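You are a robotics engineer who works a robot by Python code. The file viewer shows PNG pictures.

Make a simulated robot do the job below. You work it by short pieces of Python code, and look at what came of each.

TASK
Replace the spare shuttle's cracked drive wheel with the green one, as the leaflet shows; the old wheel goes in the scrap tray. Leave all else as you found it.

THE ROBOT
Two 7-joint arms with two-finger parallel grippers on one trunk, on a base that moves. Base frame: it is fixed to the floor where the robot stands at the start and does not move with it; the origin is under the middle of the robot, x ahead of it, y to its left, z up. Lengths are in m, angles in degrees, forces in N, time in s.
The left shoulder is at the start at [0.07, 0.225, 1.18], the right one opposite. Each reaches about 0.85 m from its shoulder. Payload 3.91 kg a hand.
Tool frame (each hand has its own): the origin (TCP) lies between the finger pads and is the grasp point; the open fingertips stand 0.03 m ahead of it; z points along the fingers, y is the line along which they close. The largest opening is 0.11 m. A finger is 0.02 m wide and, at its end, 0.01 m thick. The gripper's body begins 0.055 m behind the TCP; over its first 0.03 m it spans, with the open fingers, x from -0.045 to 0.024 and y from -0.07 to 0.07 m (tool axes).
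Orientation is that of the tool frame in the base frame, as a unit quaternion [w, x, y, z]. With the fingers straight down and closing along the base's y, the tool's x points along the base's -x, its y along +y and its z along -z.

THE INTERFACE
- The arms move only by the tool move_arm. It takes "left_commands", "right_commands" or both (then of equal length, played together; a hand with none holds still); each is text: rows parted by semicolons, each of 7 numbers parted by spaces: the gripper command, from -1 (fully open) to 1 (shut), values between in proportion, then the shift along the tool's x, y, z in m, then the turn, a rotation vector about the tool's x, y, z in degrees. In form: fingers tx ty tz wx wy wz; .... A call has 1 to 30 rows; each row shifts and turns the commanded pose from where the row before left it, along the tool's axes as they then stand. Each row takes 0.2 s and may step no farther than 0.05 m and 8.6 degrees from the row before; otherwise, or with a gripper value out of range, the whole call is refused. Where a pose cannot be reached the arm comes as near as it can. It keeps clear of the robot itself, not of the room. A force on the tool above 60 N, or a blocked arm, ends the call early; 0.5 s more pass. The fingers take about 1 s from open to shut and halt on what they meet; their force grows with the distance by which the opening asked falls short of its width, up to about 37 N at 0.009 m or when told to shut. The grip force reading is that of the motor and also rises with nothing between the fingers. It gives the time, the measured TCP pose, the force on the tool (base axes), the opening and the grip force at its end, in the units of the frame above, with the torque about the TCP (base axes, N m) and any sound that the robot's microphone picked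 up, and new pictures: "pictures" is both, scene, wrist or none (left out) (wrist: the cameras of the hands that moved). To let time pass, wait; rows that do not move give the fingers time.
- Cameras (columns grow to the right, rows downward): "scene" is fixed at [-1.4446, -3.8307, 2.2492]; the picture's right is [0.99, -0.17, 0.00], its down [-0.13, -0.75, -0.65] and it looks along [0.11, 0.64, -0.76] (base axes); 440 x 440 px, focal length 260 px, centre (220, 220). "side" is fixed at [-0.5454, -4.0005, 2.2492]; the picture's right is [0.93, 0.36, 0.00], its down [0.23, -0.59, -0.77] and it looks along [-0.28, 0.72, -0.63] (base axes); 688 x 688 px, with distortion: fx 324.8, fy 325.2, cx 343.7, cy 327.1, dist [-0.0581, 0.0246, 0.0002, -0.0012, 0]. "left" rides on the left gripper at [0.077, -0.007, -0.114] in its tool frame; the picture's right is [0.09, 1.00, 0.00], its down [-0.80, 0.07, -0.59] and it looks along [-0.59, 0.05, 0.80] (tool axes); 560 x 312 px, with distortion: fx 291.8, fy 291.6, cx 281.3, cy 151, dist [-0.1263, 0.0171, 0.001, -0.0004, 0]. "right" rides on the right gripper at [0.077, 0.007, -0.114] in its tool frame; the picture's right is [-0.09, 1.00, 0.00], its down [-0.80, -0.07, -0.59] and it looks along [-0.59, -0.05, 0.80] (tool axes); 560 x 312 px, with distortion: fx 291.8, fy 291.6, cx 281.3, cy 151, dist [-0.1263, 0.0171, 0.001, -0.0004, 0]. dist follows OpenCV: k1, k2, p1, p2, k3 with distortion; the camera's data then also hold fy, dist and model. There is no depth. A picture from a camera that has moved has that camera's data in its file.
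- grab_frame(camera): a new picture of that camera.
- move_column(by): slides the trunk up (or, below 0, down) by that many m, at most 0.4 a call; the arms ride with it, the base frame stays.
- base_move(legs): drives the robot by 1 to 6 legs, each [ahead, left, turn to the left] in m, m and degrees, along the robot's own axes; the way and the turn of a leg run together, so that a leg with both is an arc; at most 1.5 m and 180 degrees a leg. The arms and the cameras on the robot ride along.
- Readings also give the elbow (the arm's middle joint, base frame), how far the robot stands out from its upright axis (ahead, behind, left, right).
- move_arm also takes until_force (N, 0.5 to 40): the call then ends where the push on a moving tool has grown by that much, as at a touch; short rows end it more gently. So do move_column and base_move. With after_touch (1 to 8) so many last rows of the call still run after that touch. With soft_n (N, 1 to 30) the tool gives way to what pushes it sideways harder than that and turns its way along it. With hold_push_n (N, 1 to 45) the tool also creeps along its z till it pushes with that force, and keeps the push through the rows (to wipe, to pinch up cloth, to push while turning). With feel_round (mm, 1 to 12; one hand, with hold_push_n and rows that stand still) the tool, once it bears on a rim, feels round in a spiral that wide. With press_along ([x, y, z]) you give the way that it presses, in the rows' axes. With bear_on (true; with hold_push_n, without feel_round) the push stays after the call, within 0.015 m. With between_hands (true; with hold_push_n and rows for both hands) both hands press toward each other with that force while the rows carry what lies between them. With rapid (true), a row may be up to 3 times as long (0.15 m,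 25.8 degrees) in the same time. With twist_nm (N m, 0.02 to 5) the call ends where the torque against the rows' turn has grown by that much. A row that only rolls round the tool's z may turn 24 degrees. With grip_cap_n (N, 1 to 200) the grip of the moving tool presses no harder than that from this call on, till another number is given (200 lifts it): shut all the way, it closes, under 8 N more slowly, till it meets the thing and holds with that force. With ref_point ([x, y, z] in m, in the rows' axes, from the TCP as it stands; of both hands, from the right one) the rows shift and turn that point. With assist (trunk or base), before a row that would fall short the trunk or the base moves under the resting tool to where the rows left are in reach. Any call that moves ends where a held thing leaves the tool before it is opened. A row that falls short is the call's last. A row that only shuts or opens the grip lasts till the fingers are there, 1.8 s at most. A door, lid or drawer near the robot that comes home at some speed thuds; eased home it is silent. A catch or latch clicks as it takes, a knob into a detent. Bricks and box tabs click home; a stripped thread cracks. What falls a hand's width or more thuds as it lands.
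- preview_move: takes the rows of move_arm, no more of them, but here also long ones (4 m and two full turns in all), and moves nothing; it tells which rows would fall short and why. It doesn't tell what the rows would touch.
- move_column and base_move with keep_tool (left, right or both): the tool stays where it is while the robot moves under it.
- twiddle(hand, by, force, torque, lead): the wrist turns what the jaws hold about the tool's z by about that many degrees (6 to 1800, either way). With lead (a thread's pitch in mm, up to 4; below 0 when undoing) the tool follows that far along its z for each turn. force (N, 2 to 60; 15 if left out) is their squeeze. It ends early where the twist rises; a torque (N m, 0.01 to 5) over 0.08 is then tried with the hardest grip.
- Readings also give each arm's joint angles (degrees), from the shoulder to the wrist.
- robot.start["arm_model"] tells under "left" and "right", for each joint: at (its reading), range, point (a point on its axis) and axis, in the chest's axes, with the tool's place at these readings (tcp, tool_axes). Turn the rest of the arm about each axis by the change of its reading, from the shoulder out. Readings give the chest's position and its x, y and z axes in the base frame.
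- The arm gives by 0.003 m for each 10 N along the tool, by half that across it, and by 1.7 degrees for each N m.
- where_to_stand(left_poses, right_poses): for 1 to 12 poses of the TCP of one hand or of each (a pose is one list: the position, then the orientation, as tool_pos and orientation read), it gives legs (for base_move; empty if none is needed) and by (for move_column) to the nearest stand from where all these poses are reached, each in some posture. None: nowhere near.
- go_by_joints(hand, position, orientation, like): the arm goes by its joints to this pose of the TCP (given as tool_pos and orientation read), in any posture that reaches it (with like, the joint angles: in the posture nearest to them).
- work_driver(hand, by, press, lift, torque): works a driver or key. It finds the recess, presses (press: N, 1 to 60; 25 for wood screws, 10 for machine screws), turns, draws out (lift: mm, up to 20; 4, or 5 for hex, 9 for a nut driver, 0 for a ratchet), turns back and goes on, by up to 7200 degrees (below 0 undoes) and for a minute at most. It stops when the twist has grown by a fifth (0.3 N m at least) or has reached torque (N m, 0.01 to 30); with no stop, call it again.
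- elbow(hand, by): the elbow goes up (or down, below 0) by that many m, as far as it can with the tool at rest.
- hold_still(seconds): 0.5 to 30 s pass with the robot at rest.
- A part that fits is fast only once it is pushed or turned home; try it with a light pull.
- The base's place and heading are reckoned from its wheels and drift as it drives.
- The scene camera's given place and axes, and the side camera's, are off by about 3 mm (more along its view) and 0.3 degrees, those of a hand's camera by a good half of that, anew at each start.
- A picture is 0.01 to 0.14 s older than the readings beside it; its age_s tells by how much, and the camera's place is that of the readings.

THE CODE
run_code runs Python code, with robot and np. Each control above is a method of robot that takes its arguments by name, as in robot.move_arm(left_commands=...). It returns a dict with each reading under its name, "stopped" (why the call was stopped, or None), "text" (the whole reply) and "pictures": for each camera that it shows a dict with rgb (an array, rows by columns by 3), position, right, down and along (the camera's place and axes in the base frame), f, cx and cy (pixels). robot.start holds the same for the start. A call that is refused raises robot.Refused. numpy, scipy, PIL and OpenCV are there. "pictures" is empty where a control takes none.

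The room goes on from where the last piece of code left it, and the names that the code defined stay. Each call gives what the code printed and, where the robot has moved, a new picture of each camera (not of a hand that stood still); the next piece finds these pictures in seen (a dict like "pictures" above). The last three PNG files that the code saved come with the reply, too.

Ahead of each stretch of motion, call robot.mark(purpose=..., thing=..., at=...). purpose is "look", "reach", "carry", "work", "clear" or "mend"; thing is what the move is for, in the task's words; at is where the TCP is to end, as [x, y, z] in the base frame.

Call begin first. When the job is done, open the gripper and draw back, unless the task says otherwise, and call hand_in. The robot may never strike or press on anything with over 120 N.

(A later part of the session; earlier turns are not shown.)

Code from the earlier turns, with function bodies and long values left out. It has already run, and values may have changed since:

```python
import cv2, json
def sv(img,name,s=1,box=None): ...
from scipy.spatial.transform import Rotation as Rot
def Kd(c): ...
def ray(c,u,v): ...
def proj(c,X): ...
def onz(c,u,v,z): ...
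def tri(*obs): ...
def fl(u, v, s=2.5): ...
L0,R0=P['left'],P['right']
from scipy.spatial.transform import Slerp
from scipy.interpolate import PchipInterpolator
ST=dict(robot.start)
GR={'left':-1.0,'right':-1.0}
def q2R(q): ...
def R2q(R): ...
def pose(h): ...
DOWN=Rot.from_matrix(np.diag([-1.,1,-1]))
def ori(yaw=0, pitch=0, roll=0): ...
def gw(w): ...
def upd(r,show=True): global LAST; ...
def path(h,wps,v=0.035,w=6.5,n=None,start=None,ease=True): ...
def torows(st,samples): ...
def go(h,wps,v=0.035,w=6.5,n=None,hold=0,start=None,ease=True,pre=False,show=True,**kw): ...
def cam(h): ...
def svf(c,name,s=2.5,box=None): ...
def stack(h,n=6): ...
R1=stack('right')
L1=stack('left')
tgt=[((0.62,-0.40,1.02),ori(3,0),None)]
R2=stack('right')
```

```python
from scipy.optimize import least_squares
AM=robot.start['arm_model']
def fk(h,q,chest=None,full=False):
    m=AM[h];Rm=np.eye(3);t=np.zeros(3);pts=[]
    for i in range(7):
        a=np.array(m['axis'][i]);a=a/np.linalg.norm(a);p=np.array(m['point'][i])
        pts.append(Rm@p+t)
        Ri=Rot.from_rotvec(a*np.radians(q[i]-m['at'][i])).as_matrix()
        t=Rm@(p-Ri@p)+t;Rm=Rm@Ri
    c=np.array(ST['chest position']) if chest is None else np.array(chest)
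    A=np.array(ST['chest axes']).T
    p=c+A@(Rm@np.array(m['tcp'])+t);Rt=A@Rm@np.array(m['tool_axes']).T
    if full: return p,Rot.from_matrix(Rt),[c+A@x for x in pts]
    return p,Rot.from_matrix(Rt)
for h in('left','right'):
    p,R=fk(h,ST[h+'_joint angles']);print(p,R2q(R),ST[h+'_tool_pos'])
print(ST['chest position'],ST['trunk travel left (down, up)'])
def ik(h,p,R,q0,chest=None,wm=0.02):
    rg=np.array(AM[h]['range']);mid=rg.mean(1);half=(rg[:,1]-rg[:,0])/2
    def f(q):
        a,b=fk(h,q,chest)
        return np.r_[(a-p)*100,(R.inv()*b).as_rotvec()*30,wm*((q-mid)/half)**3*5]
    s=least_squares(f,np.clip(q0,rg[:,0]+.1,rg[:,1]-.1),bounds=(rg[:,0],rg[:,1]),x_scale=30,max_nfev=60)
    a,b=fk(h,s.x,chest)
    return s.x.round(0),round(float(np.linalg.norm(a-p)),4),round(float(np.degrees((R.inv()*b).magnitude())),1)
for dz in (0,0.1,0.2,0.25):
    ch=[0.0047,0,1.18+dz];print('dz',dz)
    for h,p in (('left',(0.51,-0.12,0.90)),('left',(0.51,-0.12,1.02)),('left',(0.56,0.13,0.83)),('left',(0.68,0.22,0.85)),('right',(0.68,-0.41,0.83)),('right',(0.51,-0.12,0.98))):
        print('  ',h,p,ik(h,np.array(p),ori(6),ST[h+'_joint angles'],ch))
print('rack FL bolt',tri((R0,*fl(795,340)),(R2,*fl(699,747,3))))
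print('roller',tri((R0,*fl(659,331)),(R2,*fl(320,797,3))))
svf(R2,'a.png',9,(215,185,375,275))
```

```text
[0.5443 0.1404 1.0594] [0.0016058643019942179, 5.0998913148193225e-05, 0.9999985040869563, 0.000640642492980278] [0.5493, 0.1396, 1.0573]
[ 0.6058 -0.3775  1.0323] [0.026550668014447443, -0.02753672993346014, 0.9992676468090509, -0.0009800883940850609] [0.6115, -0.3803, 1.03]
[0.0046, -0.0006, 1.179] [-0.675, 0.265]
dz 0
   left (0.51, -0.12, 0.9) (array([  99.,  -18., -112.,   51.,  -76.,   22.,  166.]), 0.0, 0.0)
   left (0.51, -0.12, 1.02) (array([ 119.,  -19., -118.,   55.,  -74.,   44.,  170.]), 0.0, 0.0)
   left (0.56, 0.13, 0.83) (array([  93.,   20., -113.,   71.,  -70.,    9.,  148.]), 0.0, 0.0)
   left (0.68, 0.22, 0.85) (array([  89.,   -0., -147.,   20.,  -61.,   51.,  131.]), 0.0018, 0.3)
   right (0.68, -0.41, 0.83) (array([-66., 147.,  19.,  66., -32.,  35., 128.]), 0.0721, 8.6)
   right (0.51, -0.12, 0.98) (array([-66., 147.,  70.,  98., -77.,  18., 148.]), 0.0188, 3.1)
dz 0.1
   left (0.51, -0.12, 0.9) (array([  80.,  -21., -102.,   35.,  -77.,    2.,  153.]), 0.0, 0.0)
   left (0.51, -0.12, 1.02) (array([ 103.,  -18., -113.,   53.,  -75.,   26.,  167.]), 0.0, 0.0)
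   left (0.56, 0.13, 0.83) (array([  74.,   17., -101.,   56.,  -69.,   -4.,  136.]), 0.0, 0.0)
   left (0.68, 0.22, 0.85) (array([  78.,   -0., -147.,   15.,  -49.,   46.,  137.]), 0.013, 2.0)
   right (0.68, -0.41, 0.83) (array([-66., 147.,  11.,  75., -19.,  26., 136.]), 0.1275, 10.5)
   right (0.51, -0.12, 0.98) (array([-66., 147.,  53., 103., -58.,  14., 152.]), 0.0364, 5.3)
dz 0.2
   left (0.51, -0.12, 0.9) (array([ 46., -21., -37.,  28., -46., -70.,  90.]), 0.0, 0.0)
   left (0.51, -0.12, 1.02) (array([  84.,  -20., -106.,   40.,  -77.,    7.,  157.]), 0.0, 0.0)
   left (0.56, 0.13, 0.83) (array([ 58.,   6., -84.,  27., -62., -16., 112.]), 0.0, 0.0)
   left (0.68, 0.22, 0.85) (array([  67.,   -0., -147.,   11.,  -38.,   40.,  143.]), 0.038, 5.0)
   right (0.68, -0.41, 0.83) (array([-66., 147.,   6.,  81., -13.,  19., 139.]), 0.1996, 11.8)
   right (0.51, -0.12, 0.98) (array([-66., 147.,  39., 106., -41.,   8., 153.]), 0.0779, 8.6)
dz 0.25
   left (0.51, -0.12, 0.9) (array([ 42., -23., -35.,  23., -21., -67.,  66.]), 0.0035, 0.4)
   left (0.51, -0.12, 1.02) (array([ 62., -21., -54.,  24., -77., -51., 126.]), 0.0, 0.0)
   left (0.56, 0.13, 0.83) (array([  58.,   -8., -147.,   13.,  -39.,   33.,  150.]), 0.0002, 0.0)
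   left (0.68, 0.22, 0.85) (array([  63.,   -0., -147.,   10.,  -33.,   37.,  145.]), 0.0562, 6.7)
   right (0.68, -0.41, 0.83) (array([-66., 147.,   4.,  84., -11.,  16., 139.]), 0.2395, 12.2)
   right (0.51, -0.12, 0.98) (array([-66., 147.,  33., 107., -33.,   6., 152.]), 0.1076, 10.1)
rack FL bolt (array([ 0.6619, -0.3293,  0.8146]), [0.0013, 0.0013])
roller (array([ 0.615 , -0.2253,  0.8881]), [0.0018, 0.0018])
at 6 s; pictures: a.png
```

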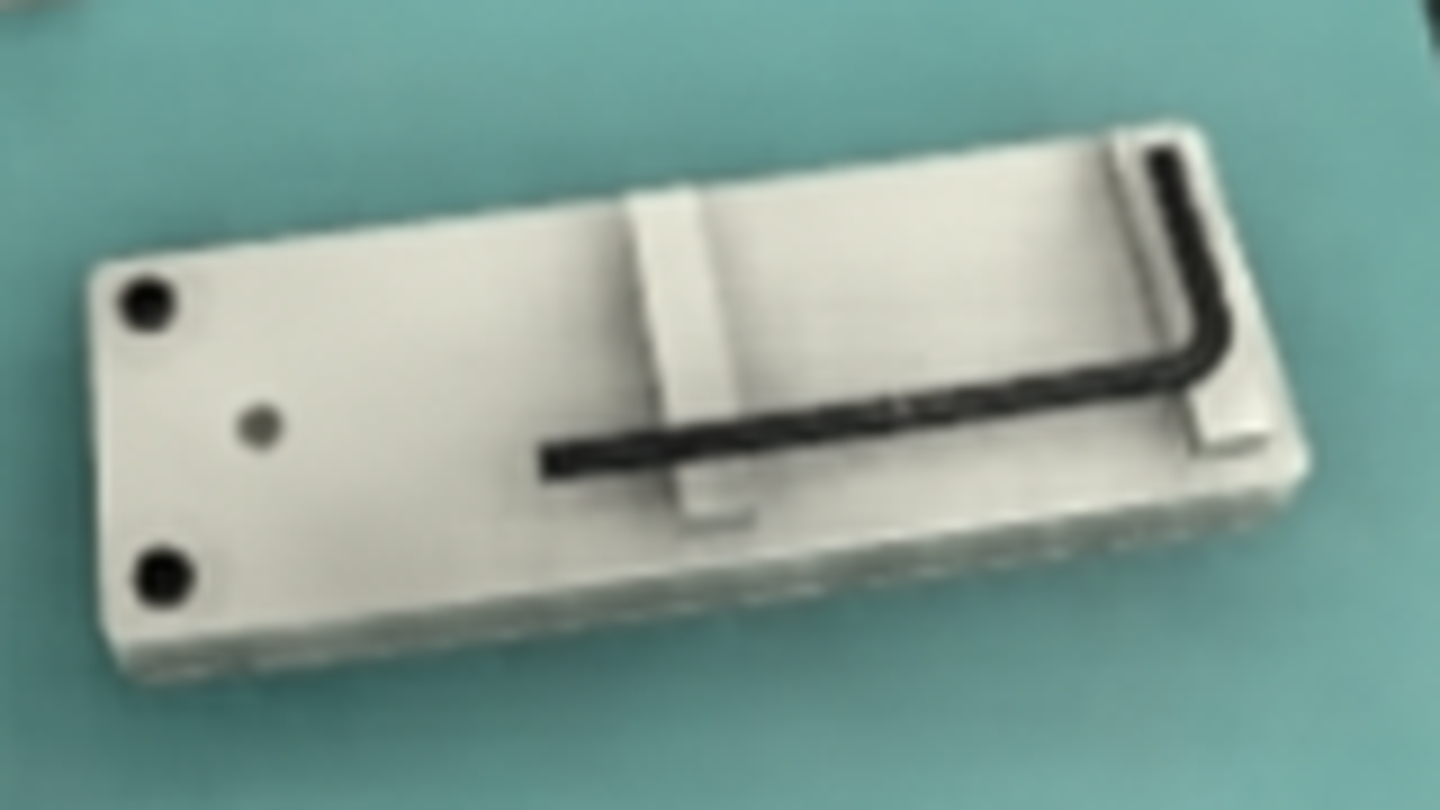

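```python
S1=stack('side',4);C1=stack('scene',4)
sv(S1['rgb'],'s.png',6,(460,200,640,350))
sv(C1['rgb'],'t.png',7,(240,40,380,170))
print('edge',[onz(R0,*fl(u,v),0.80) for u,v in((1326,550),(900,668),(400,772))])
print('left edge',[onz(L0,*fl(u,v),0.80) for u,v in((238,370),(85,775))])
print('tray rim',[onz(L0,*fl(u,v),0.83) for u,v in((660,348),(690,492),(410,540),(420,382))])
print('key',[onz(R2,*fl(3*(215+u/9),3*(185+v/9),3),0.823) for u,v in((540,461),(1222,365),(1160,147))],'hole',onz(R2,*fl(3*(215+260/9),3*(185+427/9),3),0.813))
import time
def ikfast(h,p,R,q0,chest,lim=4):
    m=AM[h];rg=np.array(m['range'],float);lo=rg[:,0]+lim;hi=rg[:,1]-lim
    ax=np.array(m['axis']);ax=ax/np.linalg.norm(ax,axis=1)[:,None];pt=np.array(m['point']);at=np.array(m['at']);T=np.array(m['tool_axes']).T;tcp=np.array(m['tcp'])
    q=np.clip(np.array(q0,float),lo,hi);Rm_=R.as_matrix();pp=np.array(p)-np.array(chest);mid=rg.mean(1);half=(rg[:,1]-rg[:,0])/2
    for it in range(80):
        Rm=np.eye(3);t=np.zeros(3);A=[];Pp=[]
        for i in range(7):
            A.append(Rm@ax[i]);Pp.append(Rm@pt[i]+t)
            Ri=cv2.Rodrigues(ax[i]*np.radians(q[i]-at[i]))[0];t=Rm@(pt[i]-Ri@pt[i])+t;Rm=Rm@Ri
        x=Rm@tcp+t;A=np.array(A)
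        e=np.r_[pp-x,0.3*cv2.Rodrigues(Rm_@(Rm@T).T)[0].ravel()]
        J=np.vstack([np.cross(A,x-np.array(Pp)).T,0.3*A.T])
        g=-0.15*((q-mid)/half)**5*(it<50)
        free=np.ones(7,bool)
        for k in range(3):
            Jf=J*free;Ji=Jf.T@np.linalg.inv(Jf@Jf.T+1e-4*np.eye(6))
            dq=Ji@e+(np.eye(7)-Ji@Jf)@(g*free)
            bad=((q<=lo+1e-6)&(dq<0))|((q>=hi-1e-6)&(dq>0))
            if not (bad&free).any():break
            free&=~bad
        dq=dq*free;dq*=min(1,0.3/max(np.abs(dq).max(),1e-9))
        q=np.clip(q+np.degrees(dq),lo,hi)
    return q.round(0),float(np.linalg.norm(e))
def ikms(h,p,R,chest):
    s=1 if h=='right' else -1
    out=[]
    for q0 in ([70,30,s*70,70,s*30,0,0],[80,30,s*110,70,-70,0,150],[80,30,s*110,70,70,0,-150],[40,20,s*20,70,0,-60,90],[40,20,s*20,70,0,60,-90],[40,20,s*20,70,0,-60,-90],[40,20,s*20,70,0,60,90]):
        q,e=ikfast(h,p,R,q0,chest)
        if e<0.002: out.append(q)
    return out
t0=time.time()
ch=[0.105,0.0,1.18]
for h,n,p,R in (('right','key',(0.675,-0.42,0.85),ori(-84)),('right','hole',(0.675,-0.34,0.85),ori(6)),('right','screw',(0.525,-0.115,0.92),ori(6)),('right','green',(0.559,0.129,0.83),ori(20)),('right','tray',(0.65,0.19,0.85),ori(40,20)),('left','screw',(0.525,-0.115,0.97),ori(-30)),('left','guard',(0.51,-0.115,0.93),ori(-84))):
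    print(h,n);[print('    ',q) for q in ikms(h,p,R,ch)]
print(time.time()-t0)
```

```text
edge [array([ 0.4497, -0.6828,  0.8   ]), array([ 0.4132, -0.3536,  0.8   ]), array([ 0.3779, -0.0622,  0.8   ])]
left edge [array([0.744 , 0.4727, 0.8   ]), array([0.4823, 0.4448, 0.8   ])]
tray rim [array([0.7619, 0.1798, 0.83  ]), array([0.6632, 0.1522, 0.83  ]), array([0.6208, 0.2947, 0.83  ]), array([0.723 , 0.3213, 0.83  ])]
key [array([ 0.674, -0.378,  0.823]), array([ 0.6841, -0.4696,  0.823 ]), array([ 0.7183, -0.4669,  0.823 ])] hole [ 0.6846 -0.3403  0.813 ]
right key
     [ 95.  -2. 116.  57.  70.  18. -63.]
     [ 95.  -2. 118.  58.  69.  19. -64.]
     [  34.   11.   21.   72.   -9. -108.   70.]
     [ 94.  -2. 116.  57.  71.  17. -63.]
     [  35.   16.    5.   69.   33. -109.   38.]
     [  36.   10.   27.   70.  -28. -109.   84.]
right hole
     [  30.   10.    4.   78.   18. -111.  -31.]
     [  93.  -16.  110.   65.   74.   10. -146.]
     [  31.    5.   16.   79.  -12. -110.  -11.]
     [  92.  -16.  109.   65.   74.   10. -146.]
     [  30.   10.    4.   78.   17. -111.  -31.]
right screw
right green
     [  28.  -19.  -47.   73.   29. -108.    1.]
     [  29.  -19.  -48.   72.   33. -108.   -2.]
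     [  28.  -19.  -47.   73.   29. -108.    1.]
     [  86.  -14. -103.   58.  -78.    3.  144.]
right tray
     [ 54. -19. -43.  47. -62. -64.  69.]
     [ 53. -19. -43.  47. -62. -65.  68.]
     [ 54. -19. -43.  47. -62. -64.  69.]
     [ 59. -18. -52.  44. -66. -55.  78.]
left screw
     [ 113.   -9. -107.   81.  -73.   26.  151.]
     [ 113.   -9. -107.   81.  -73.   26.  151.]
     [ 113.   -9. -107.   81.  -73.   26.  151.]
left guard
     [ 111.  -10. -111.   85.  -67.   23.  102.]
     [ 111.  -10. -111.   85.  -67.   23.  102.]
     [ 111.  -10. -111.   85.  -67.   23.  102.]
2.245267391204834
at 6 s; pictures: s.png, t.png
```

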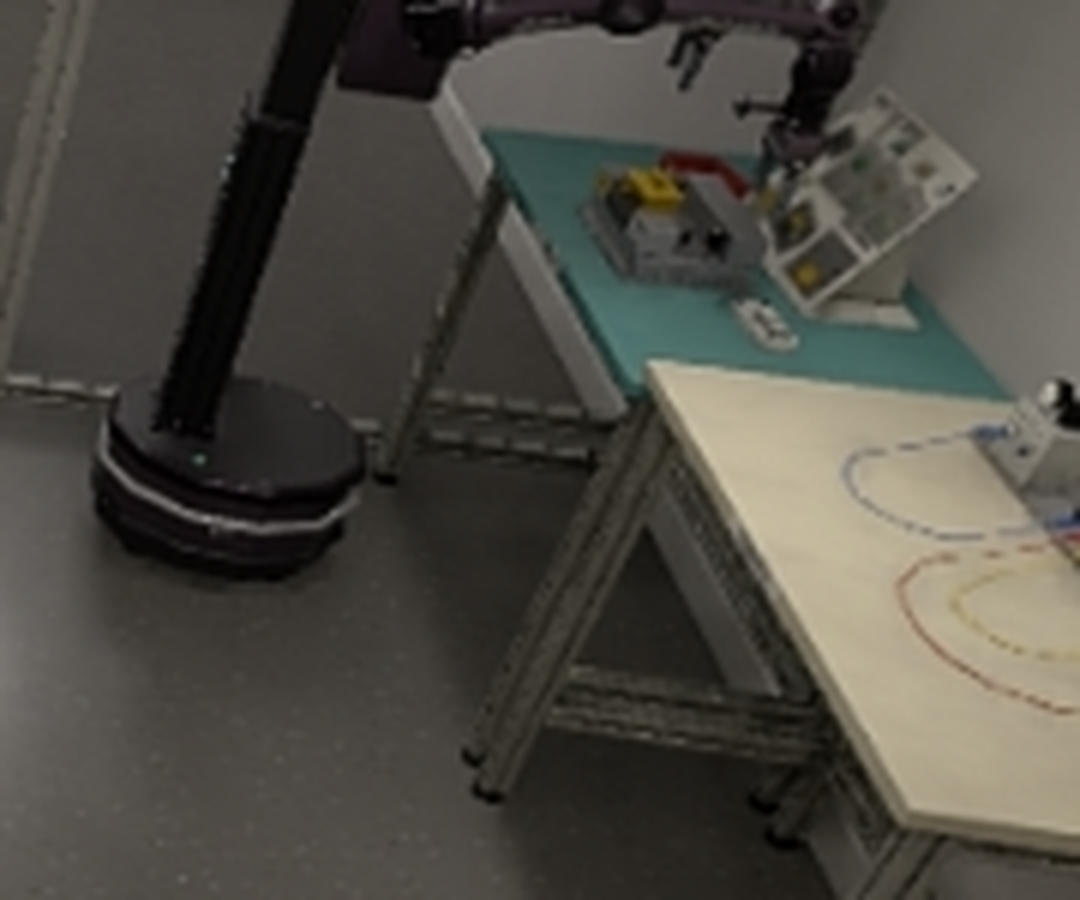

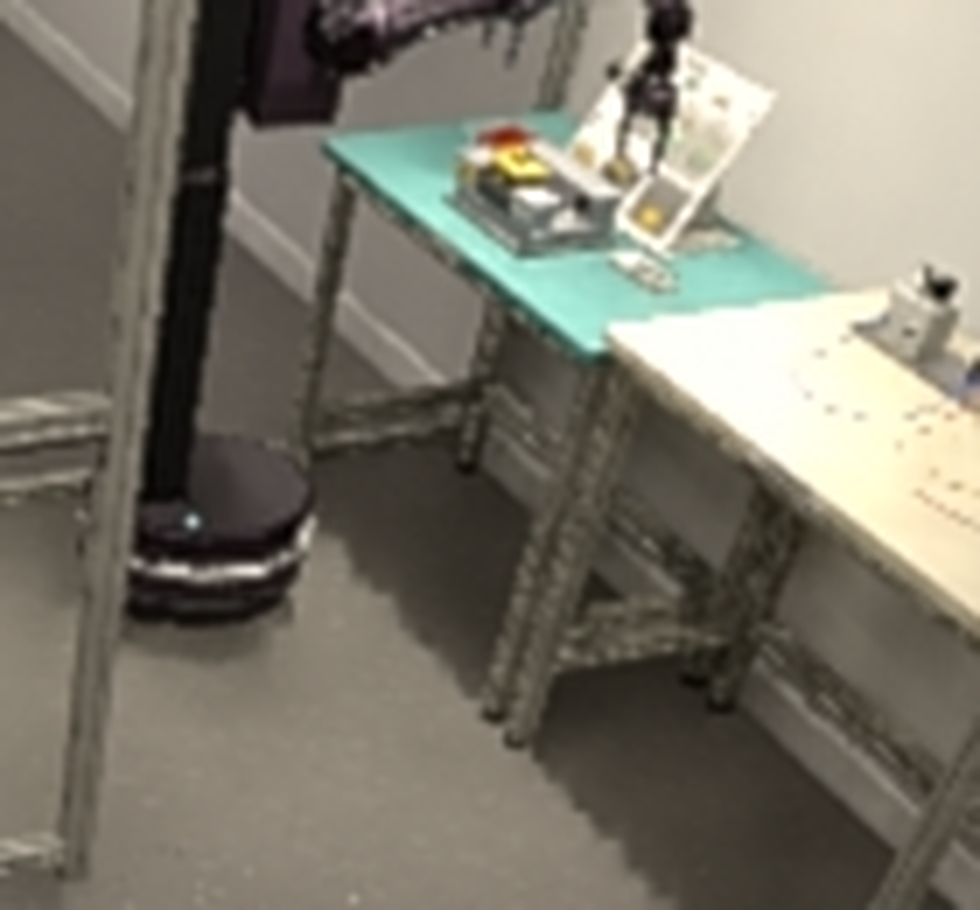

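```python
tasks=(('right','key',(0.68,-0.43,0.85),ori(-84)),('right','hole',(0.685,-0.34,0.85),ori(6)),('right','screw',(0.525,-0.115,0.92),ori(6)),('right','screwUp',(0.525,-0.115,1.0),ori(6)),('right','green',(0.559,0.129,0.83),ori(20)),('right','tray',(0.67,0.20,0.85),ori(40,15)),('left','screw',(0.525,-0.115,0.97),ori(-30)),('left','guard',(0.51,-0.115,0.93),ori(-84)))
for ch in ([0.14,0,1.28],[0.14,0,1.34],[0.18,0,1.28],[0.18,0,1.34],[0.18,0,1.40]):
    print(ch)
    for h,n,p,R in tasks:
        o=ikms(h,p,R,ch);u=[]
        for q in o:
            if all(np.abs(q-x).max()>20 for x in u):u.append(q)
        print('   ',h,n,*[x.astype(int) for x in u])
```

```text
[0.14, 0, 1.28]
    right key [ 75  -3 101  51  72  -4 -55] [ 26  11  25  67 -19 -96  76] [ 31  11  11  60  52 -94  17] [ 29  13  29  62 -45 -95  98]
    right hole [ 24   7   3  71  38 -98 -50] [  75  -17   98   61   72   -6 -140] [ 26   5  23  70 -46 -98  17] [ 70  43 -88  61 -73  -7 100]
    right screw
    right screwUp
    right green [ 19 -18 -35  67 -34 -94  53] [ 18 -18 -47  69  24 -94   5]
    right tray
    left screw [  96   -9 -106   84  -74    8  153]
    left guard [  93  -10 -110   85  -69    6  101]
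[0.14, 0, 1.34]
    right key [ 61   2  80  34  71 -24 -36] [ 70   3 105  39  66  -2 -50] [ 26  14  22  56 -21 -85  80] [ 37   5  25  46  54 -77   8] [ 29  18  19  51 -43 -81 101]
    right hole [ 25   2  10  61  36 -86 -51] [  64  -13   88   49   70  -16 -128] [ 27  13  12  56 -54 -82  31] [ 31  -1  13  55  57 -81 -73] [ 52  36 -60  47 -72 -25  83]
    right screw [   0   12  -33  109   38 -106   -9] [  -8   -1  -15  111  -11 -104   19] [  73   35 -101  105  -73  -18  152]
    right screwUp
    right green [ 26 -15 -42  53 -42 -80  65] [ 18 -17 -42  59   2 -84  23]
    right tray
    left screw [  84   -9 -105   78  -75   -2  147] [  14  -14  -46   89    3 -109   15]
    left guard [  81  -10 -109   77  -71   -5   94] [   9  -13  -43   87  -14 -103  -26] [  16  -10  -58   85   36 -104  -61]
[0.18, 0, 1.28]
    right key [ 79  -7 108  67  68  -2 -67] [ 19   8  28  78 -17 -99  72] [ 21  12  12  74  45 -99  24] [ 22   8  34  75 -40 -99  90]
    right hole [  15    7    5   83   31 -101  -43] [  87  -19  120   78   60    4 -156] [  18    1   25   82  -38 -101    7]
    right screw [  87   37 -107  120  -74  -11  166]
    right screwUp
    right green [ 13 -15 -40  76 -29 -96  51] [ 15 -15 -55  75  38 -96  -2]
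    right tray [ 47 -19 -56  43 -53 -59  68]
    left screw [  96   -9 -105   91  -74    6  160]
    left guard [  94  -11 -110   92  -69    4  108]
[0.18, 0, 1.34]
    right key [ 63  -6  90  53  71 -20 -50] [ 18  10  27  68 -23 -89  79] [ 26   6  20  61  54 -85  10] [ 20  14  27  63 -46 -86 100]
    right hole [ 15   3  11  75  19 -91 -36] [  70  -19  103   66   64   -9 -143] [ 18   8  20  69 -52 -89  25] [  44  -16   52   59   80  -47 -119] [ 17   3   8  72  40 -90 -54] [ 50  45 -65  63 -72 -21  93]
    right screw [ -15    2  -17  118  -10 -104   21] [  -7   14  -34  117   33 -105   -2]
    right screwUp [  91   37 -108  122  -75   -8  168]
    right green [ 18 -13 -44  63 -40 -84  65] [ 11 -16 -49  67  21 -86  10]
    right tray
    left screw [  84   -9 -105   85  -75   -4  154] [  10  -11  -51   95    3 -110   19]
    left guard [  81  -10 -110   84  -71   -7  101] [   5  -11  -47   93  -14 -105  -22] [  13   -7  -63   91   34 -106  -55]
[0.18, 0, 1.4]
    right key [ 52   0  76  38  64 -31 -31] [ 61   1 102  40  61 -11 -48] [ 20  14  22  55 -21 -77  80] [ 32   2  35  47  49 -68   6]
    right hole [ 16   2  14  64  12 -80 -33] [  54  -15   82   50   64  -24 -123] [ 20  17   5  56 -51 -72  33] [ 24  -4  20  57  47 -74 -69] [ 39  36 -50  49 -66 -31  76]
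    right screw [ -9  10 -33 107  41 -95 -13] [-14   0 -11 108 -33 -95  38] [ 54  36 -90 102 -73 -32 145]
    right screwUp [ -13    3  -19  120   -5 -107   18] [  -7   14  -32  120   26 -108    2] [  77   37 -104  115  -74  -18  161]
    right green [ 23 -13 -51  50 -33 -71  63] [ 15 -16 -46  54  -1 -76  29]
    right tray
    left screw [   6  -12  -43   88  -22 -101   37] [  71   -8 -102   77  -76  -16  145] [  12   -8  -59   87   30 -102   -1]
    left guard [  66   -9 -105   74  -73  -20   89] [  6 -11 -43  82 -37 -95  -3] [  9  -9 -61  82  40 -95 -63]
at 6 s; pictures: none, as the robot has not moved
```

```python
tasks=(('right','key',(0.68,-0.43,0.85),ori(-84)),('right','hole',(0.685,-0.34,0.85),ori(6)),('right','screw',(0.525,-0.115,0.92),ori(20)),('right','screwUp',(0.525,-0.115,1.0),ori(20)),('left','screw',(0.525,-0.115,0.97),ori(-30)),('left','screwUp',(0.525,-0.115,1.05),ori(-30)),('left','guard',(0.51,-0.115,0.93),ori(-84)),('left','park',(0.47,0.2,0.87),ori(-84)))
for ch in ([0.06,-0.1,1.25],[0.06,-0.1,1.33],[0.1,-0.1,1.33],[0.1,-0.1,1.4],[0.1,-0.04,1.38]):
    print(ch)
    for h,n,p,R in tasks:
        o=ikms(h,p,R,ch);u=[]
        for q in o:
            if all(np.abs(q-x).max()>25 for x in u):u.append(q)
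        print('   ',h,n,*[x.astype(int) for x in u])
```

```text
[0.06, -0.1, 1.25]
    right key [ 78  -1  99  25  75   3 -31] [ 38   7  10  56  -9 -95  81] [ 48   3   4  41  58 -89  22]
    right hole [ 65 -12  43  24  80 -46 -93] [  79  -13  103   32   73    7 -117] [ 45   5   7  45 -55 -91  41] [ 56  -9  13  31  75 -74 -80] [ 42  -1  -5  50  43 -94 -44] [ 75  16 -84  27 -78  -8  94]
    right screw [  94   12 -108   87  -73    5  145]
    right screwUp [ 108   12 -110   92  -73   17  149]
    left screw [ 103    7 -110   87  -72   14  140]
    left screwUp [ 116    6 -112   89  -72   26  142]
    left guard [ 100    6 -113   89  -68   11   88]
    left park [ 79  64 -99 107 -73 -10  48] [  -2    0   12  113    1 -111  -97]
[0.06, -0.1, 1.33]
    right key [ 51   1  18  26  43 -70  30] [ 71   9 143  14  52  39 -53] [ 41   9   7  39 -10 -80  82]
    right hole [ 48  -6  11  30  43 -72 -50] [  72    0  135   16   55   34 -130] [ 47   8  -8  30 -42 -73  34]
    right screw [  12  -10  -21   88  -19 -104   21] [  18   -3  -39   86   39 -105  -20] [  79   12 -103   78  -73   -8  136]
    right screwUp [  94   12 -108   87  -73    5  145]
    left screw [  89    6 -108   80  -72    2  134] [  17  -10  -30   90    2 -110   -1]
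    left screwUp [ 103    7 -110   87  -72   14  140]
    left guard [  85    6 -110   80  -69   -2   80] [  18   -4  -43   87   35 -106  -76]
    left park [ 60  60 -89  97 -66 -17  39] [ -2  -6  23 101 -35 -99 -72] [ -5  -2  13 103  -4 -98 -93]
[0.1, -0.1, 1.33]
    right key [ 57  -7  56  32  72 -40 -14] [ 72  -7 106  38  65   3 -40] [ 29   7  11  56 -12 -86  83] [ 39  -1  14  45  53 -78  21]
    right hole [ 34  -5   2  50  47 -82 -51] [  69  -18   95   39   67   -3 -118] [ 36   9  -2  48 -53 -80  43] [ 55  19 -50  35 -73 -38  82]
    right screw [   6   -7  -26   96  -13 -105   19] [  13    1  -43   94   36 -107  -14] [  79   14 -104   88  -73  -10  143]
    right screwUp [  94   14 -108   97  -73    2  152]
    left screw [  89    8 -108   90  -72    0  141]
    left screwUp [ 104    9 -109   96  -72   12  147]
    left guard [  85    7 -111   89  -69   -4   88] [  14   -1  -46   95   33 -108  -70]
    left park [ 55  65 -86 105 -65 -21  41] [ -9  -9  24 109 -33 -98 -77] [-12  -3  14 110  -1 -97 -97]
[0.1, -0.1, 1.4]
    right key [ 45   0  27  24  41 -60  27] [ 64   8 138  16  48  30 -53] [ 34   9   7  38 -10 -72  82]
    right hole [ 36  -5   9  36  28 -70 -37] [  64   -2  123   14   54   22 -124] [ 40   9 -12  31 -38 -65  33]
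    right screw [  7  -6 -21  84 -39 -94  41] [  9  -4 -40  83  45 -94 -25] [ 62  13 -93  76 -73 -24 130]
    right screwUp [   6   -6  -27   98   -9 -107   16] [  13    1  -42   96   34 -108  -11] [  81   14 -104   89  -73   -9  145]
    left screw [  75    8 -103   80  -72  -12  132] [   8   -9  -26   90  -22 -102   20] [  13   -3  -44   88   34 -102  -20]
    left screwUp [  91    8 -108   91  -72    1  142]
    left guard [  70    8 -104   78  -70  -16   76] [ 10  -4 -44  85  40 -96 -80]
    left park [ 42  59 -80  93 -58 -24  31] [ 21  54 -51  92 -66 -34  23] [ -8   1  21  94 -52 -85 -52] [-12  -2  16  98 -17 -86 -83]
[0.1, -0.04, 1.38]
    right key [ 46   5  27  25  38 -64  26] [ 65  15 143  13  49  33 -59] [ 36  13  12  36 -13 -74  79]
    right hole [ 37  -1  13  39  32 -73 -46] [  65    3  111   13   60   11 -120] [ 39  14  -6  34 -43 -67  30]
    right screw [  2  -5 -14  94 -31 -98  25] [  7   3 -35  93  43 -99 -28] [ 67  24 -97  87 -72 -20 131]
    right screwUp [   5   -1  -24  106    3 -110    1] [  85   25 -106   98  -72   -7  143]
    left screw [  78   -3 -103   72  -74   -8  135] [  13  -13  -33   84  -16 -103   22] [  18  -10  -48   82   33 -103  -14]
    left screwUp [  93   -2 -107   82  -73    6  145]
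    left guard [  73   -4 -105   70  -71  -11   80] [ 15 -10 -49  78  40 -98 -74]
    left park [ 49  53 -86  98 -63 -27  43] [-13  -2  10 102 -31 -89 -62] [-14  -1   3 103  -4 -89 -84]
at 6 s; pictures: none, as the robot has not moved
```

```python
robot.mark(purpose='reach',thing='yellow guard (working stand at the shuttle)',at=[0.63,0.05,1.207])
upd(robot.move_column(by=0.15))
upd(robot.base_move(legs=[[0.08,-0.09,0]]))
print(ST['robot x, y, heading'],ST['chest position'],ST['chest axes'])
L2=stack('left');R3=stack('right');svf(L2,'l.png',2.5);svf(R3,'r.png',2.5)
```

```text
t 8.2 stopped: None
  left [0.549, 0.1397, 1.2066] [-0.001, -0.001, 1.0, 0.001] F [-0.1, -0.2, 0.1] M [-0.05, 0.03, 0.02] w 0.1098 g 0.0 j [123.0, 22.2, -115.8, 80.0, -83.8, 31.7, 142.6]
  right [0.6112, -0.3786, 1.1779] [0.022, -0.027, 0.999, 0.0] F [-0.4, -0.4, -0.4] M [0.02, -0.01, 0.02] w 0.1097 g 0.1 j [-61.8, 145.1, 52.1, 55.2, -83.6, 29.7, 101.9]
  []
t 10.1 stopped: None
  left [0.6321, 0.0462, 1.2065] [-0.003, 0.002, 1.0, 0.001] F [-0.1, 0.1, -0.4] M [0.01, 0.02, 0.0] w 0.1098 g 0.0 j [123.1, 22.2, -115.7, 80.2, -83.9, 31.7, 142.7]
  right [0.6919, -0.4713, 1.1789] [0.024, -0.026, 0.999, 0.0] F [0.0, -0.3, 0.0] M [0.02, 0.02, -0.02] w 0.1097 g 0.1 j [-61.5, 144.8, 52.3, 55.7, -83.7, 29.5, 102.1]
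  []
[0.0804, -0.0895, -0.1] [0.0898, -0.0946, 1.3298] [[1.0, -0.0022, -0.0062], [0.0022, 1.0, 0.002], [0.0062, -0.0021, 1.0]]
at 10 s; pictures: scene, right, left, side, l.png, r.png
```

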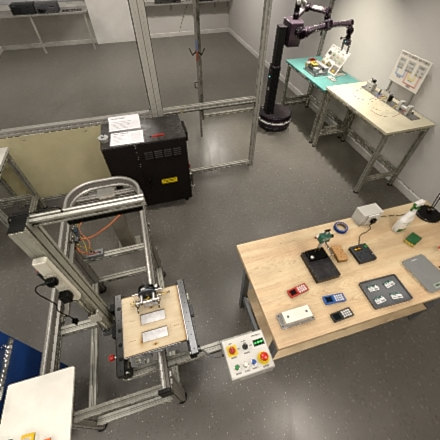

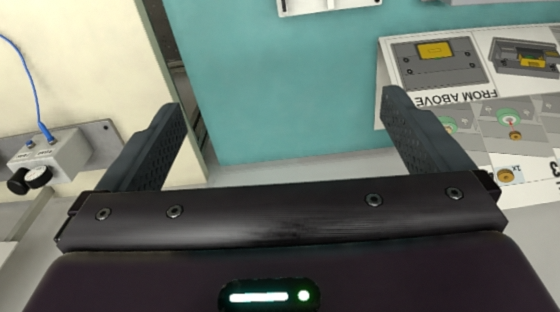

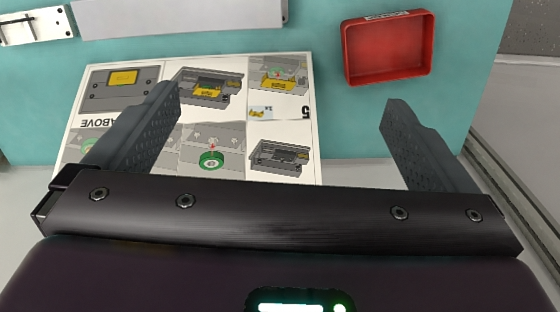

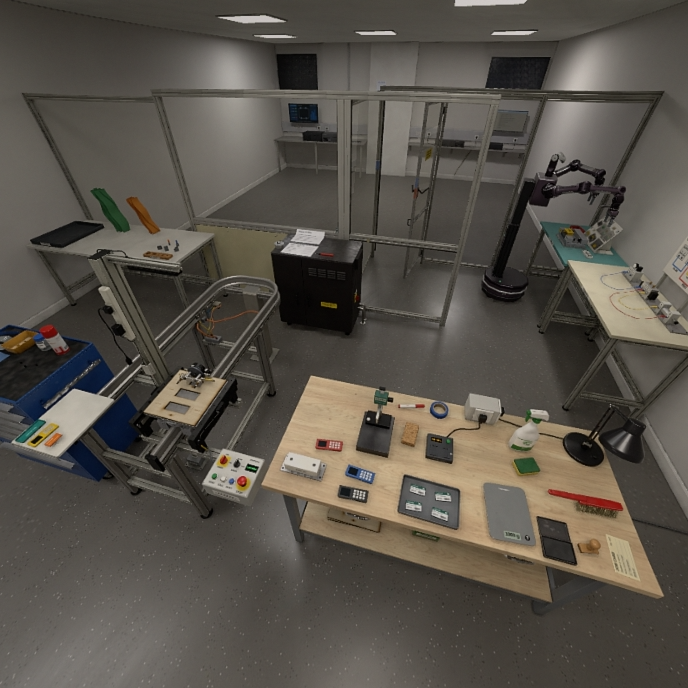

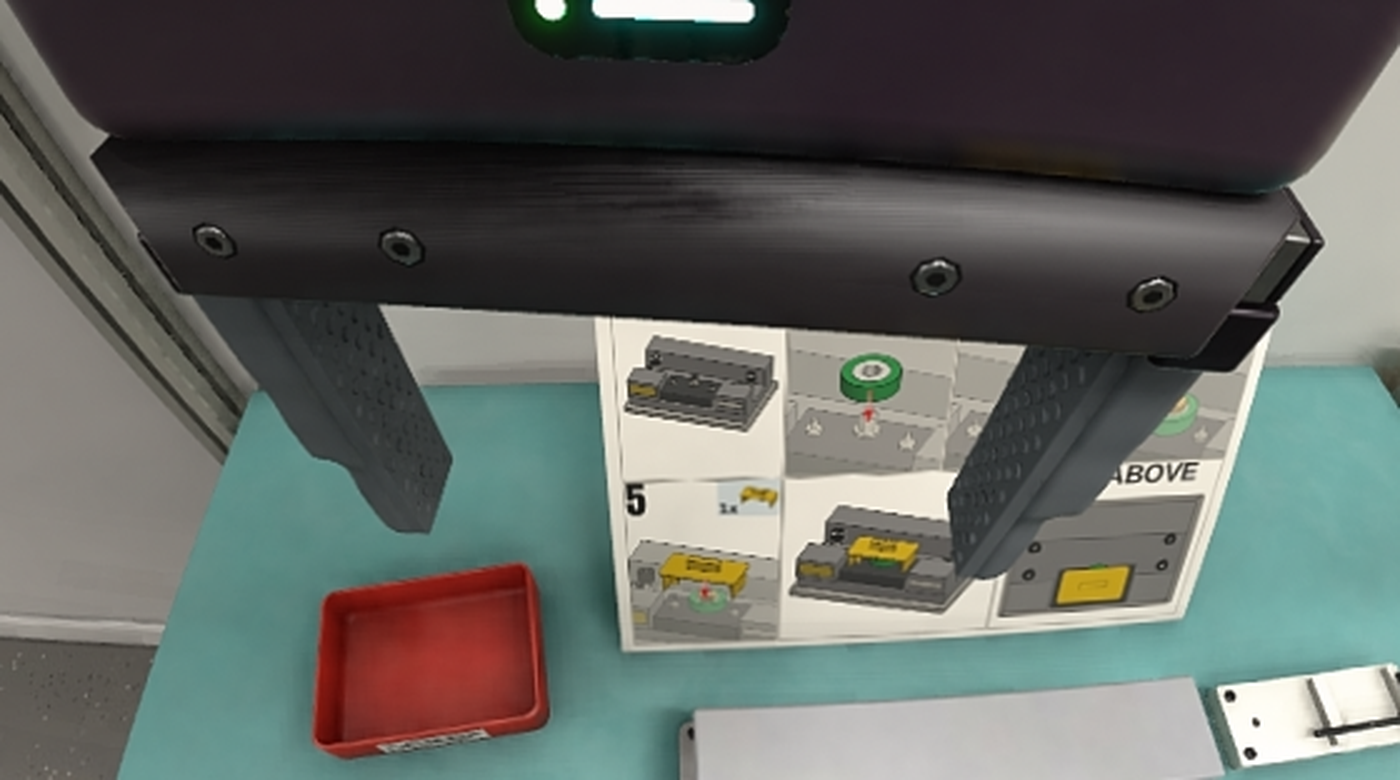

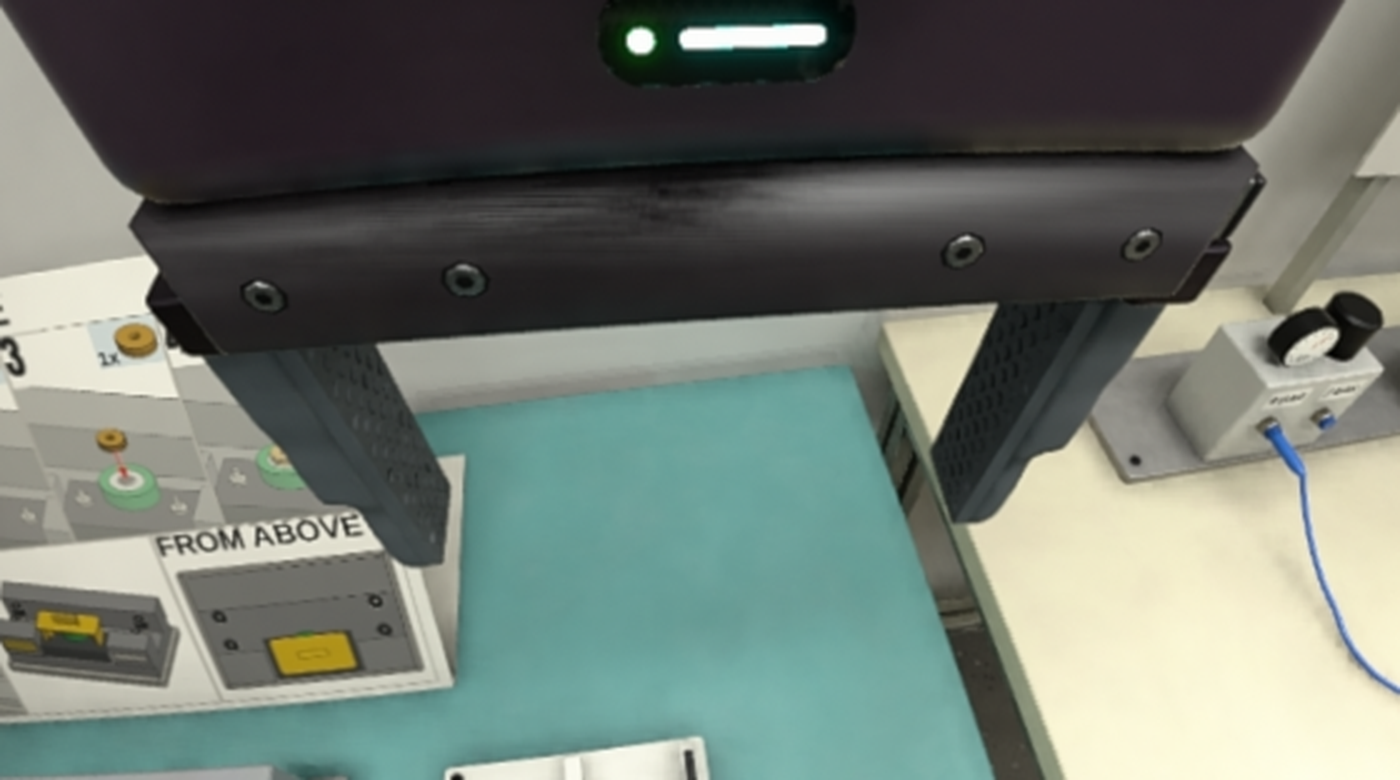

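```python
def gos(h,wps,**kw):
    pk={k:kw[k] for k in('v','w','n','start','ease') if k in kw}
    st,sm=path(h,wps,**pk)
    t=robot.preview_move(**{h+'_commands':';'.join(torows(st,sm))})['text']
    if 'every row is in reach' not in t:
        print('NOT MOVED:',t);raise RuntimeError('short')
    return go(h,wps,**kw)
robot.mark(purpose='reach',thing='yellow guard',at=[0.50,-0.10,1.03])
gos('left',[((0.50,-0.10,1.03),ori(-35),gw(0.07))])
L3=stack('left');svf(L3,'l.png',3)
```

```text
t 12.7 stopped: None
  left [0.5002, -0.0979, 1.0275] [0.001, 0.301, 0.954, -0.001] F [0.2, -0.6, -0.5] M [0.01, -0.02, -0.01] w 0.0701 g 0.0 j [109.9, 7.7, -118.7, 102.3, -60.6, 13.7, 148.3]
  right [0.693, -0.4701, 1.179] [0.023, -0.027, 0.999, 0.0] F [-0.1, 0.2, 0.6] M [0.01, -0.03, 0.02] w 0.1097 g 0.0 j [-61.7, 145.1, 52.2, 55.4, -83.6, 29.5, 102.1]
  ["left joints allow a turn about the tool's z of: [340.0, -30.0]"]
at 13 s; pictures: scene, left, side, l.png
```

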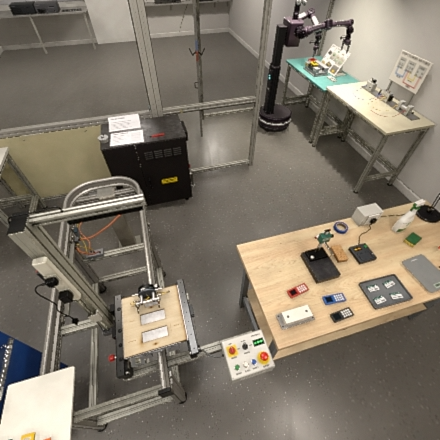

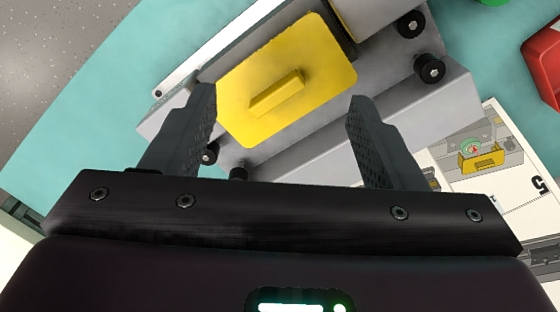

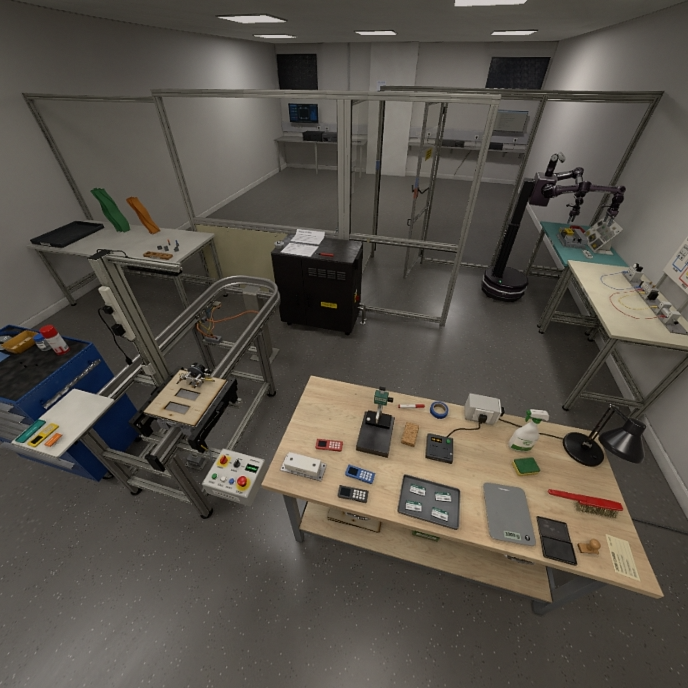

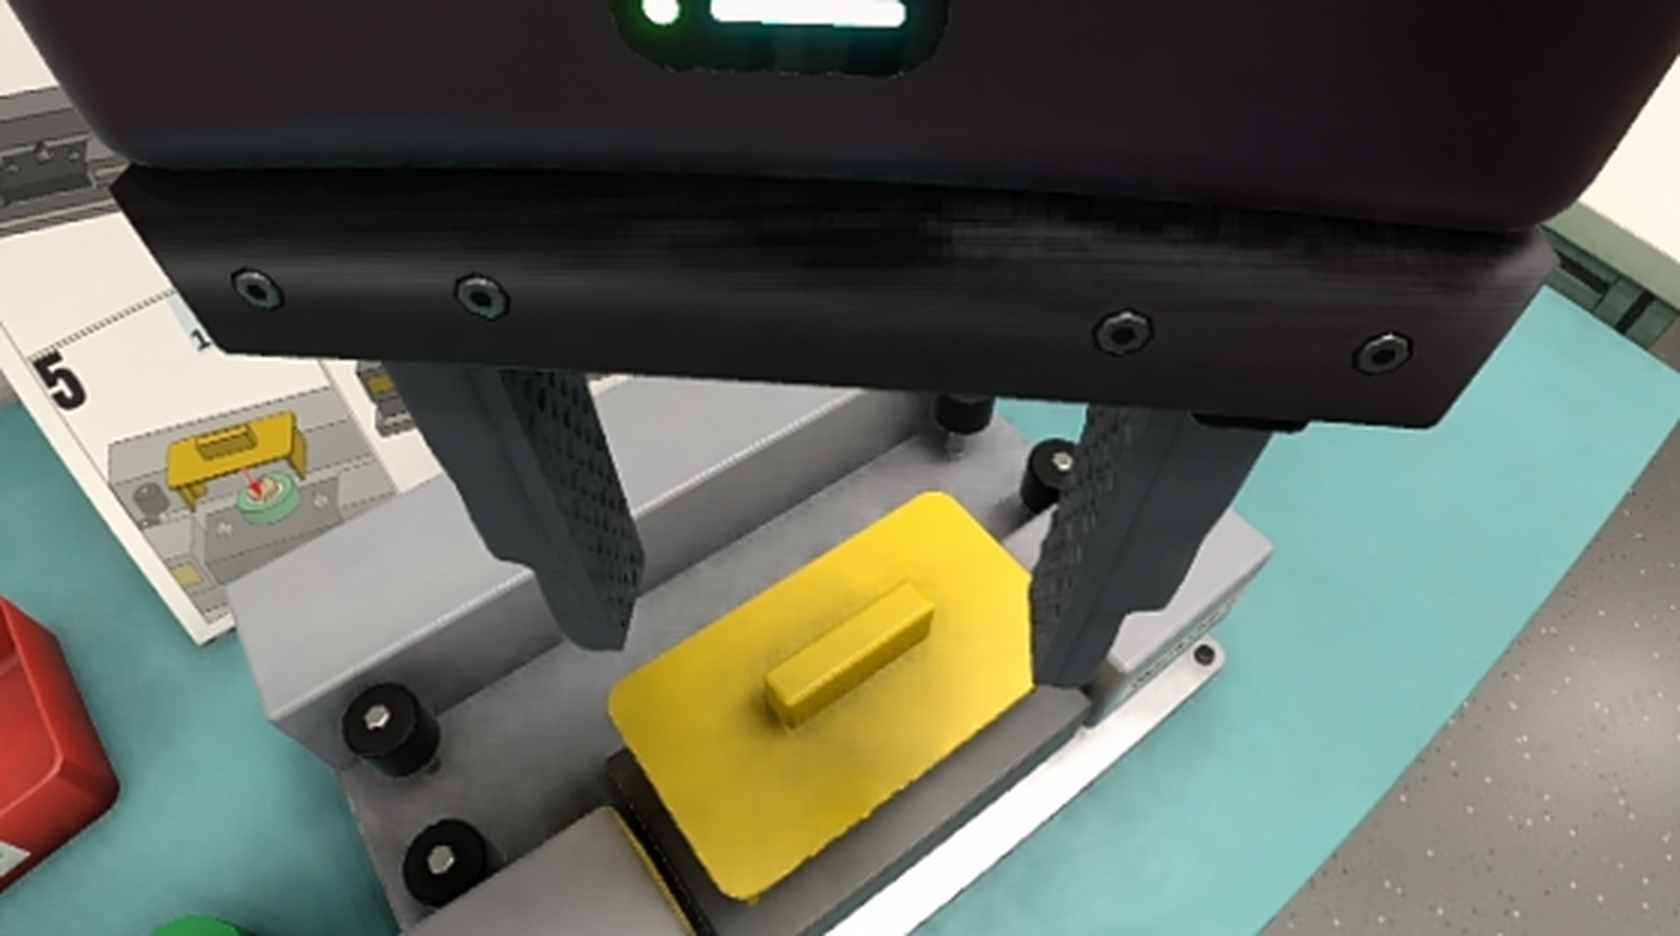

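```python
f3=lambda u,v:fl(u,v,3)
print('roller FL',tri((L0,*fl(1046,746)),(L3,*f3(441,859))),'roller BL',tri((L0,*fl(1012,612)),(L3,*f3(377,716))))
print('guard BL',tri((L0,*fl(1243,702)),(L3,*f3(611,700))))
print('guard BR',tri((R0,*fl(560,379)),(L3,*f3(935,493))))
print('handle BR',tri((R0,*fl(492,409)),(L3,*f3(910,579))),'FR',tri((R0,*fl(497,426)),(L3,*f3(935,605))))
for z in (0.925,0.935):
    pts=np.array([onz(L3,*f3(*p),z) for p in((763,676),(910,579),(935,605),(786,706))]);print(z,pts,pts.mean(0))
```

```text
roller FL (array([0.532 , 0.0096, 0.8963]), [0.0014, 0.0014]) roller BL (array([0.5834, 0.0153, 0.8956]), [0.0012, 0.0012])
guard BL (array([ 0.5403, -0.052 ,  0.9255]), [0.0, 0.0])
guard BR (array([ 0.5591, -0.1689,  0.9149]), [0.0007, 0.0007])
handle BR (array([ 0.5277, -0.1374,  0.9336]), [0.0008, 0.0008]) FR (array([ 0.5187, -0.1399,  0.9308]), [0.0007, 0.0007])
0.925 [[ 0.5268 -0.0905  0.925 ]
 [ 0.5324 -0.141   0.925 ]
 [ 0.5217 -0.1425  0.925 ]
 [ 0.5162 -0.0918  0.925 ]] [ 0.5243 -0.1165  0.925 ]
0.935 [[ 0.5225 -0.089   0.935 ]
 [ 0.5279 -0.1372  0.935 ]
 [ 0.5177 -0.1387  0.935 ]
 [ 0.5124 -0.0903  0.935 ]] [ 0.5201 -0.1138  0.935 ]
at 13 s; pictures: none, as the robot has not moved
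```

```python
robot.mark(purpose='reach',thing='yellow guard',at=[0.52,-0.114,0.985])
gos('left',[((0.52,-0.114,0.985),ori(-83.7),gw(0.04))])
L4=stack('left');svf(L4,'l.png',3)
```

```text
t 16.3 stopped: None
  left [0.5184, -0.1154, 0.9869] [-0.003, 0.667, 0.745, 0.002] F [-0.3, 0.4, -0.2] M [-0.02, 0.0, -0.02] w 0.0397 g 0.1 j [110.7, -1.7, -129.1, 94.7, -49.3, 17.4, 101.9]
  right [0.693, -0.4706, 1.179] [0.023, -0.027, 0.999, 0.0] F [1.0, 0.0, -0.2] M [-0.02, 0.0, -0.04] w 0.1097 g 0.1 j [-61.6, 145.1, 52.2, 55.3, -83.7, 29.6, 102.0]
  ["left joints allow a turn about the tool's z of: [290.0, -80.0]"]
at 16 s; pictures: scene, left, side, l.png
```

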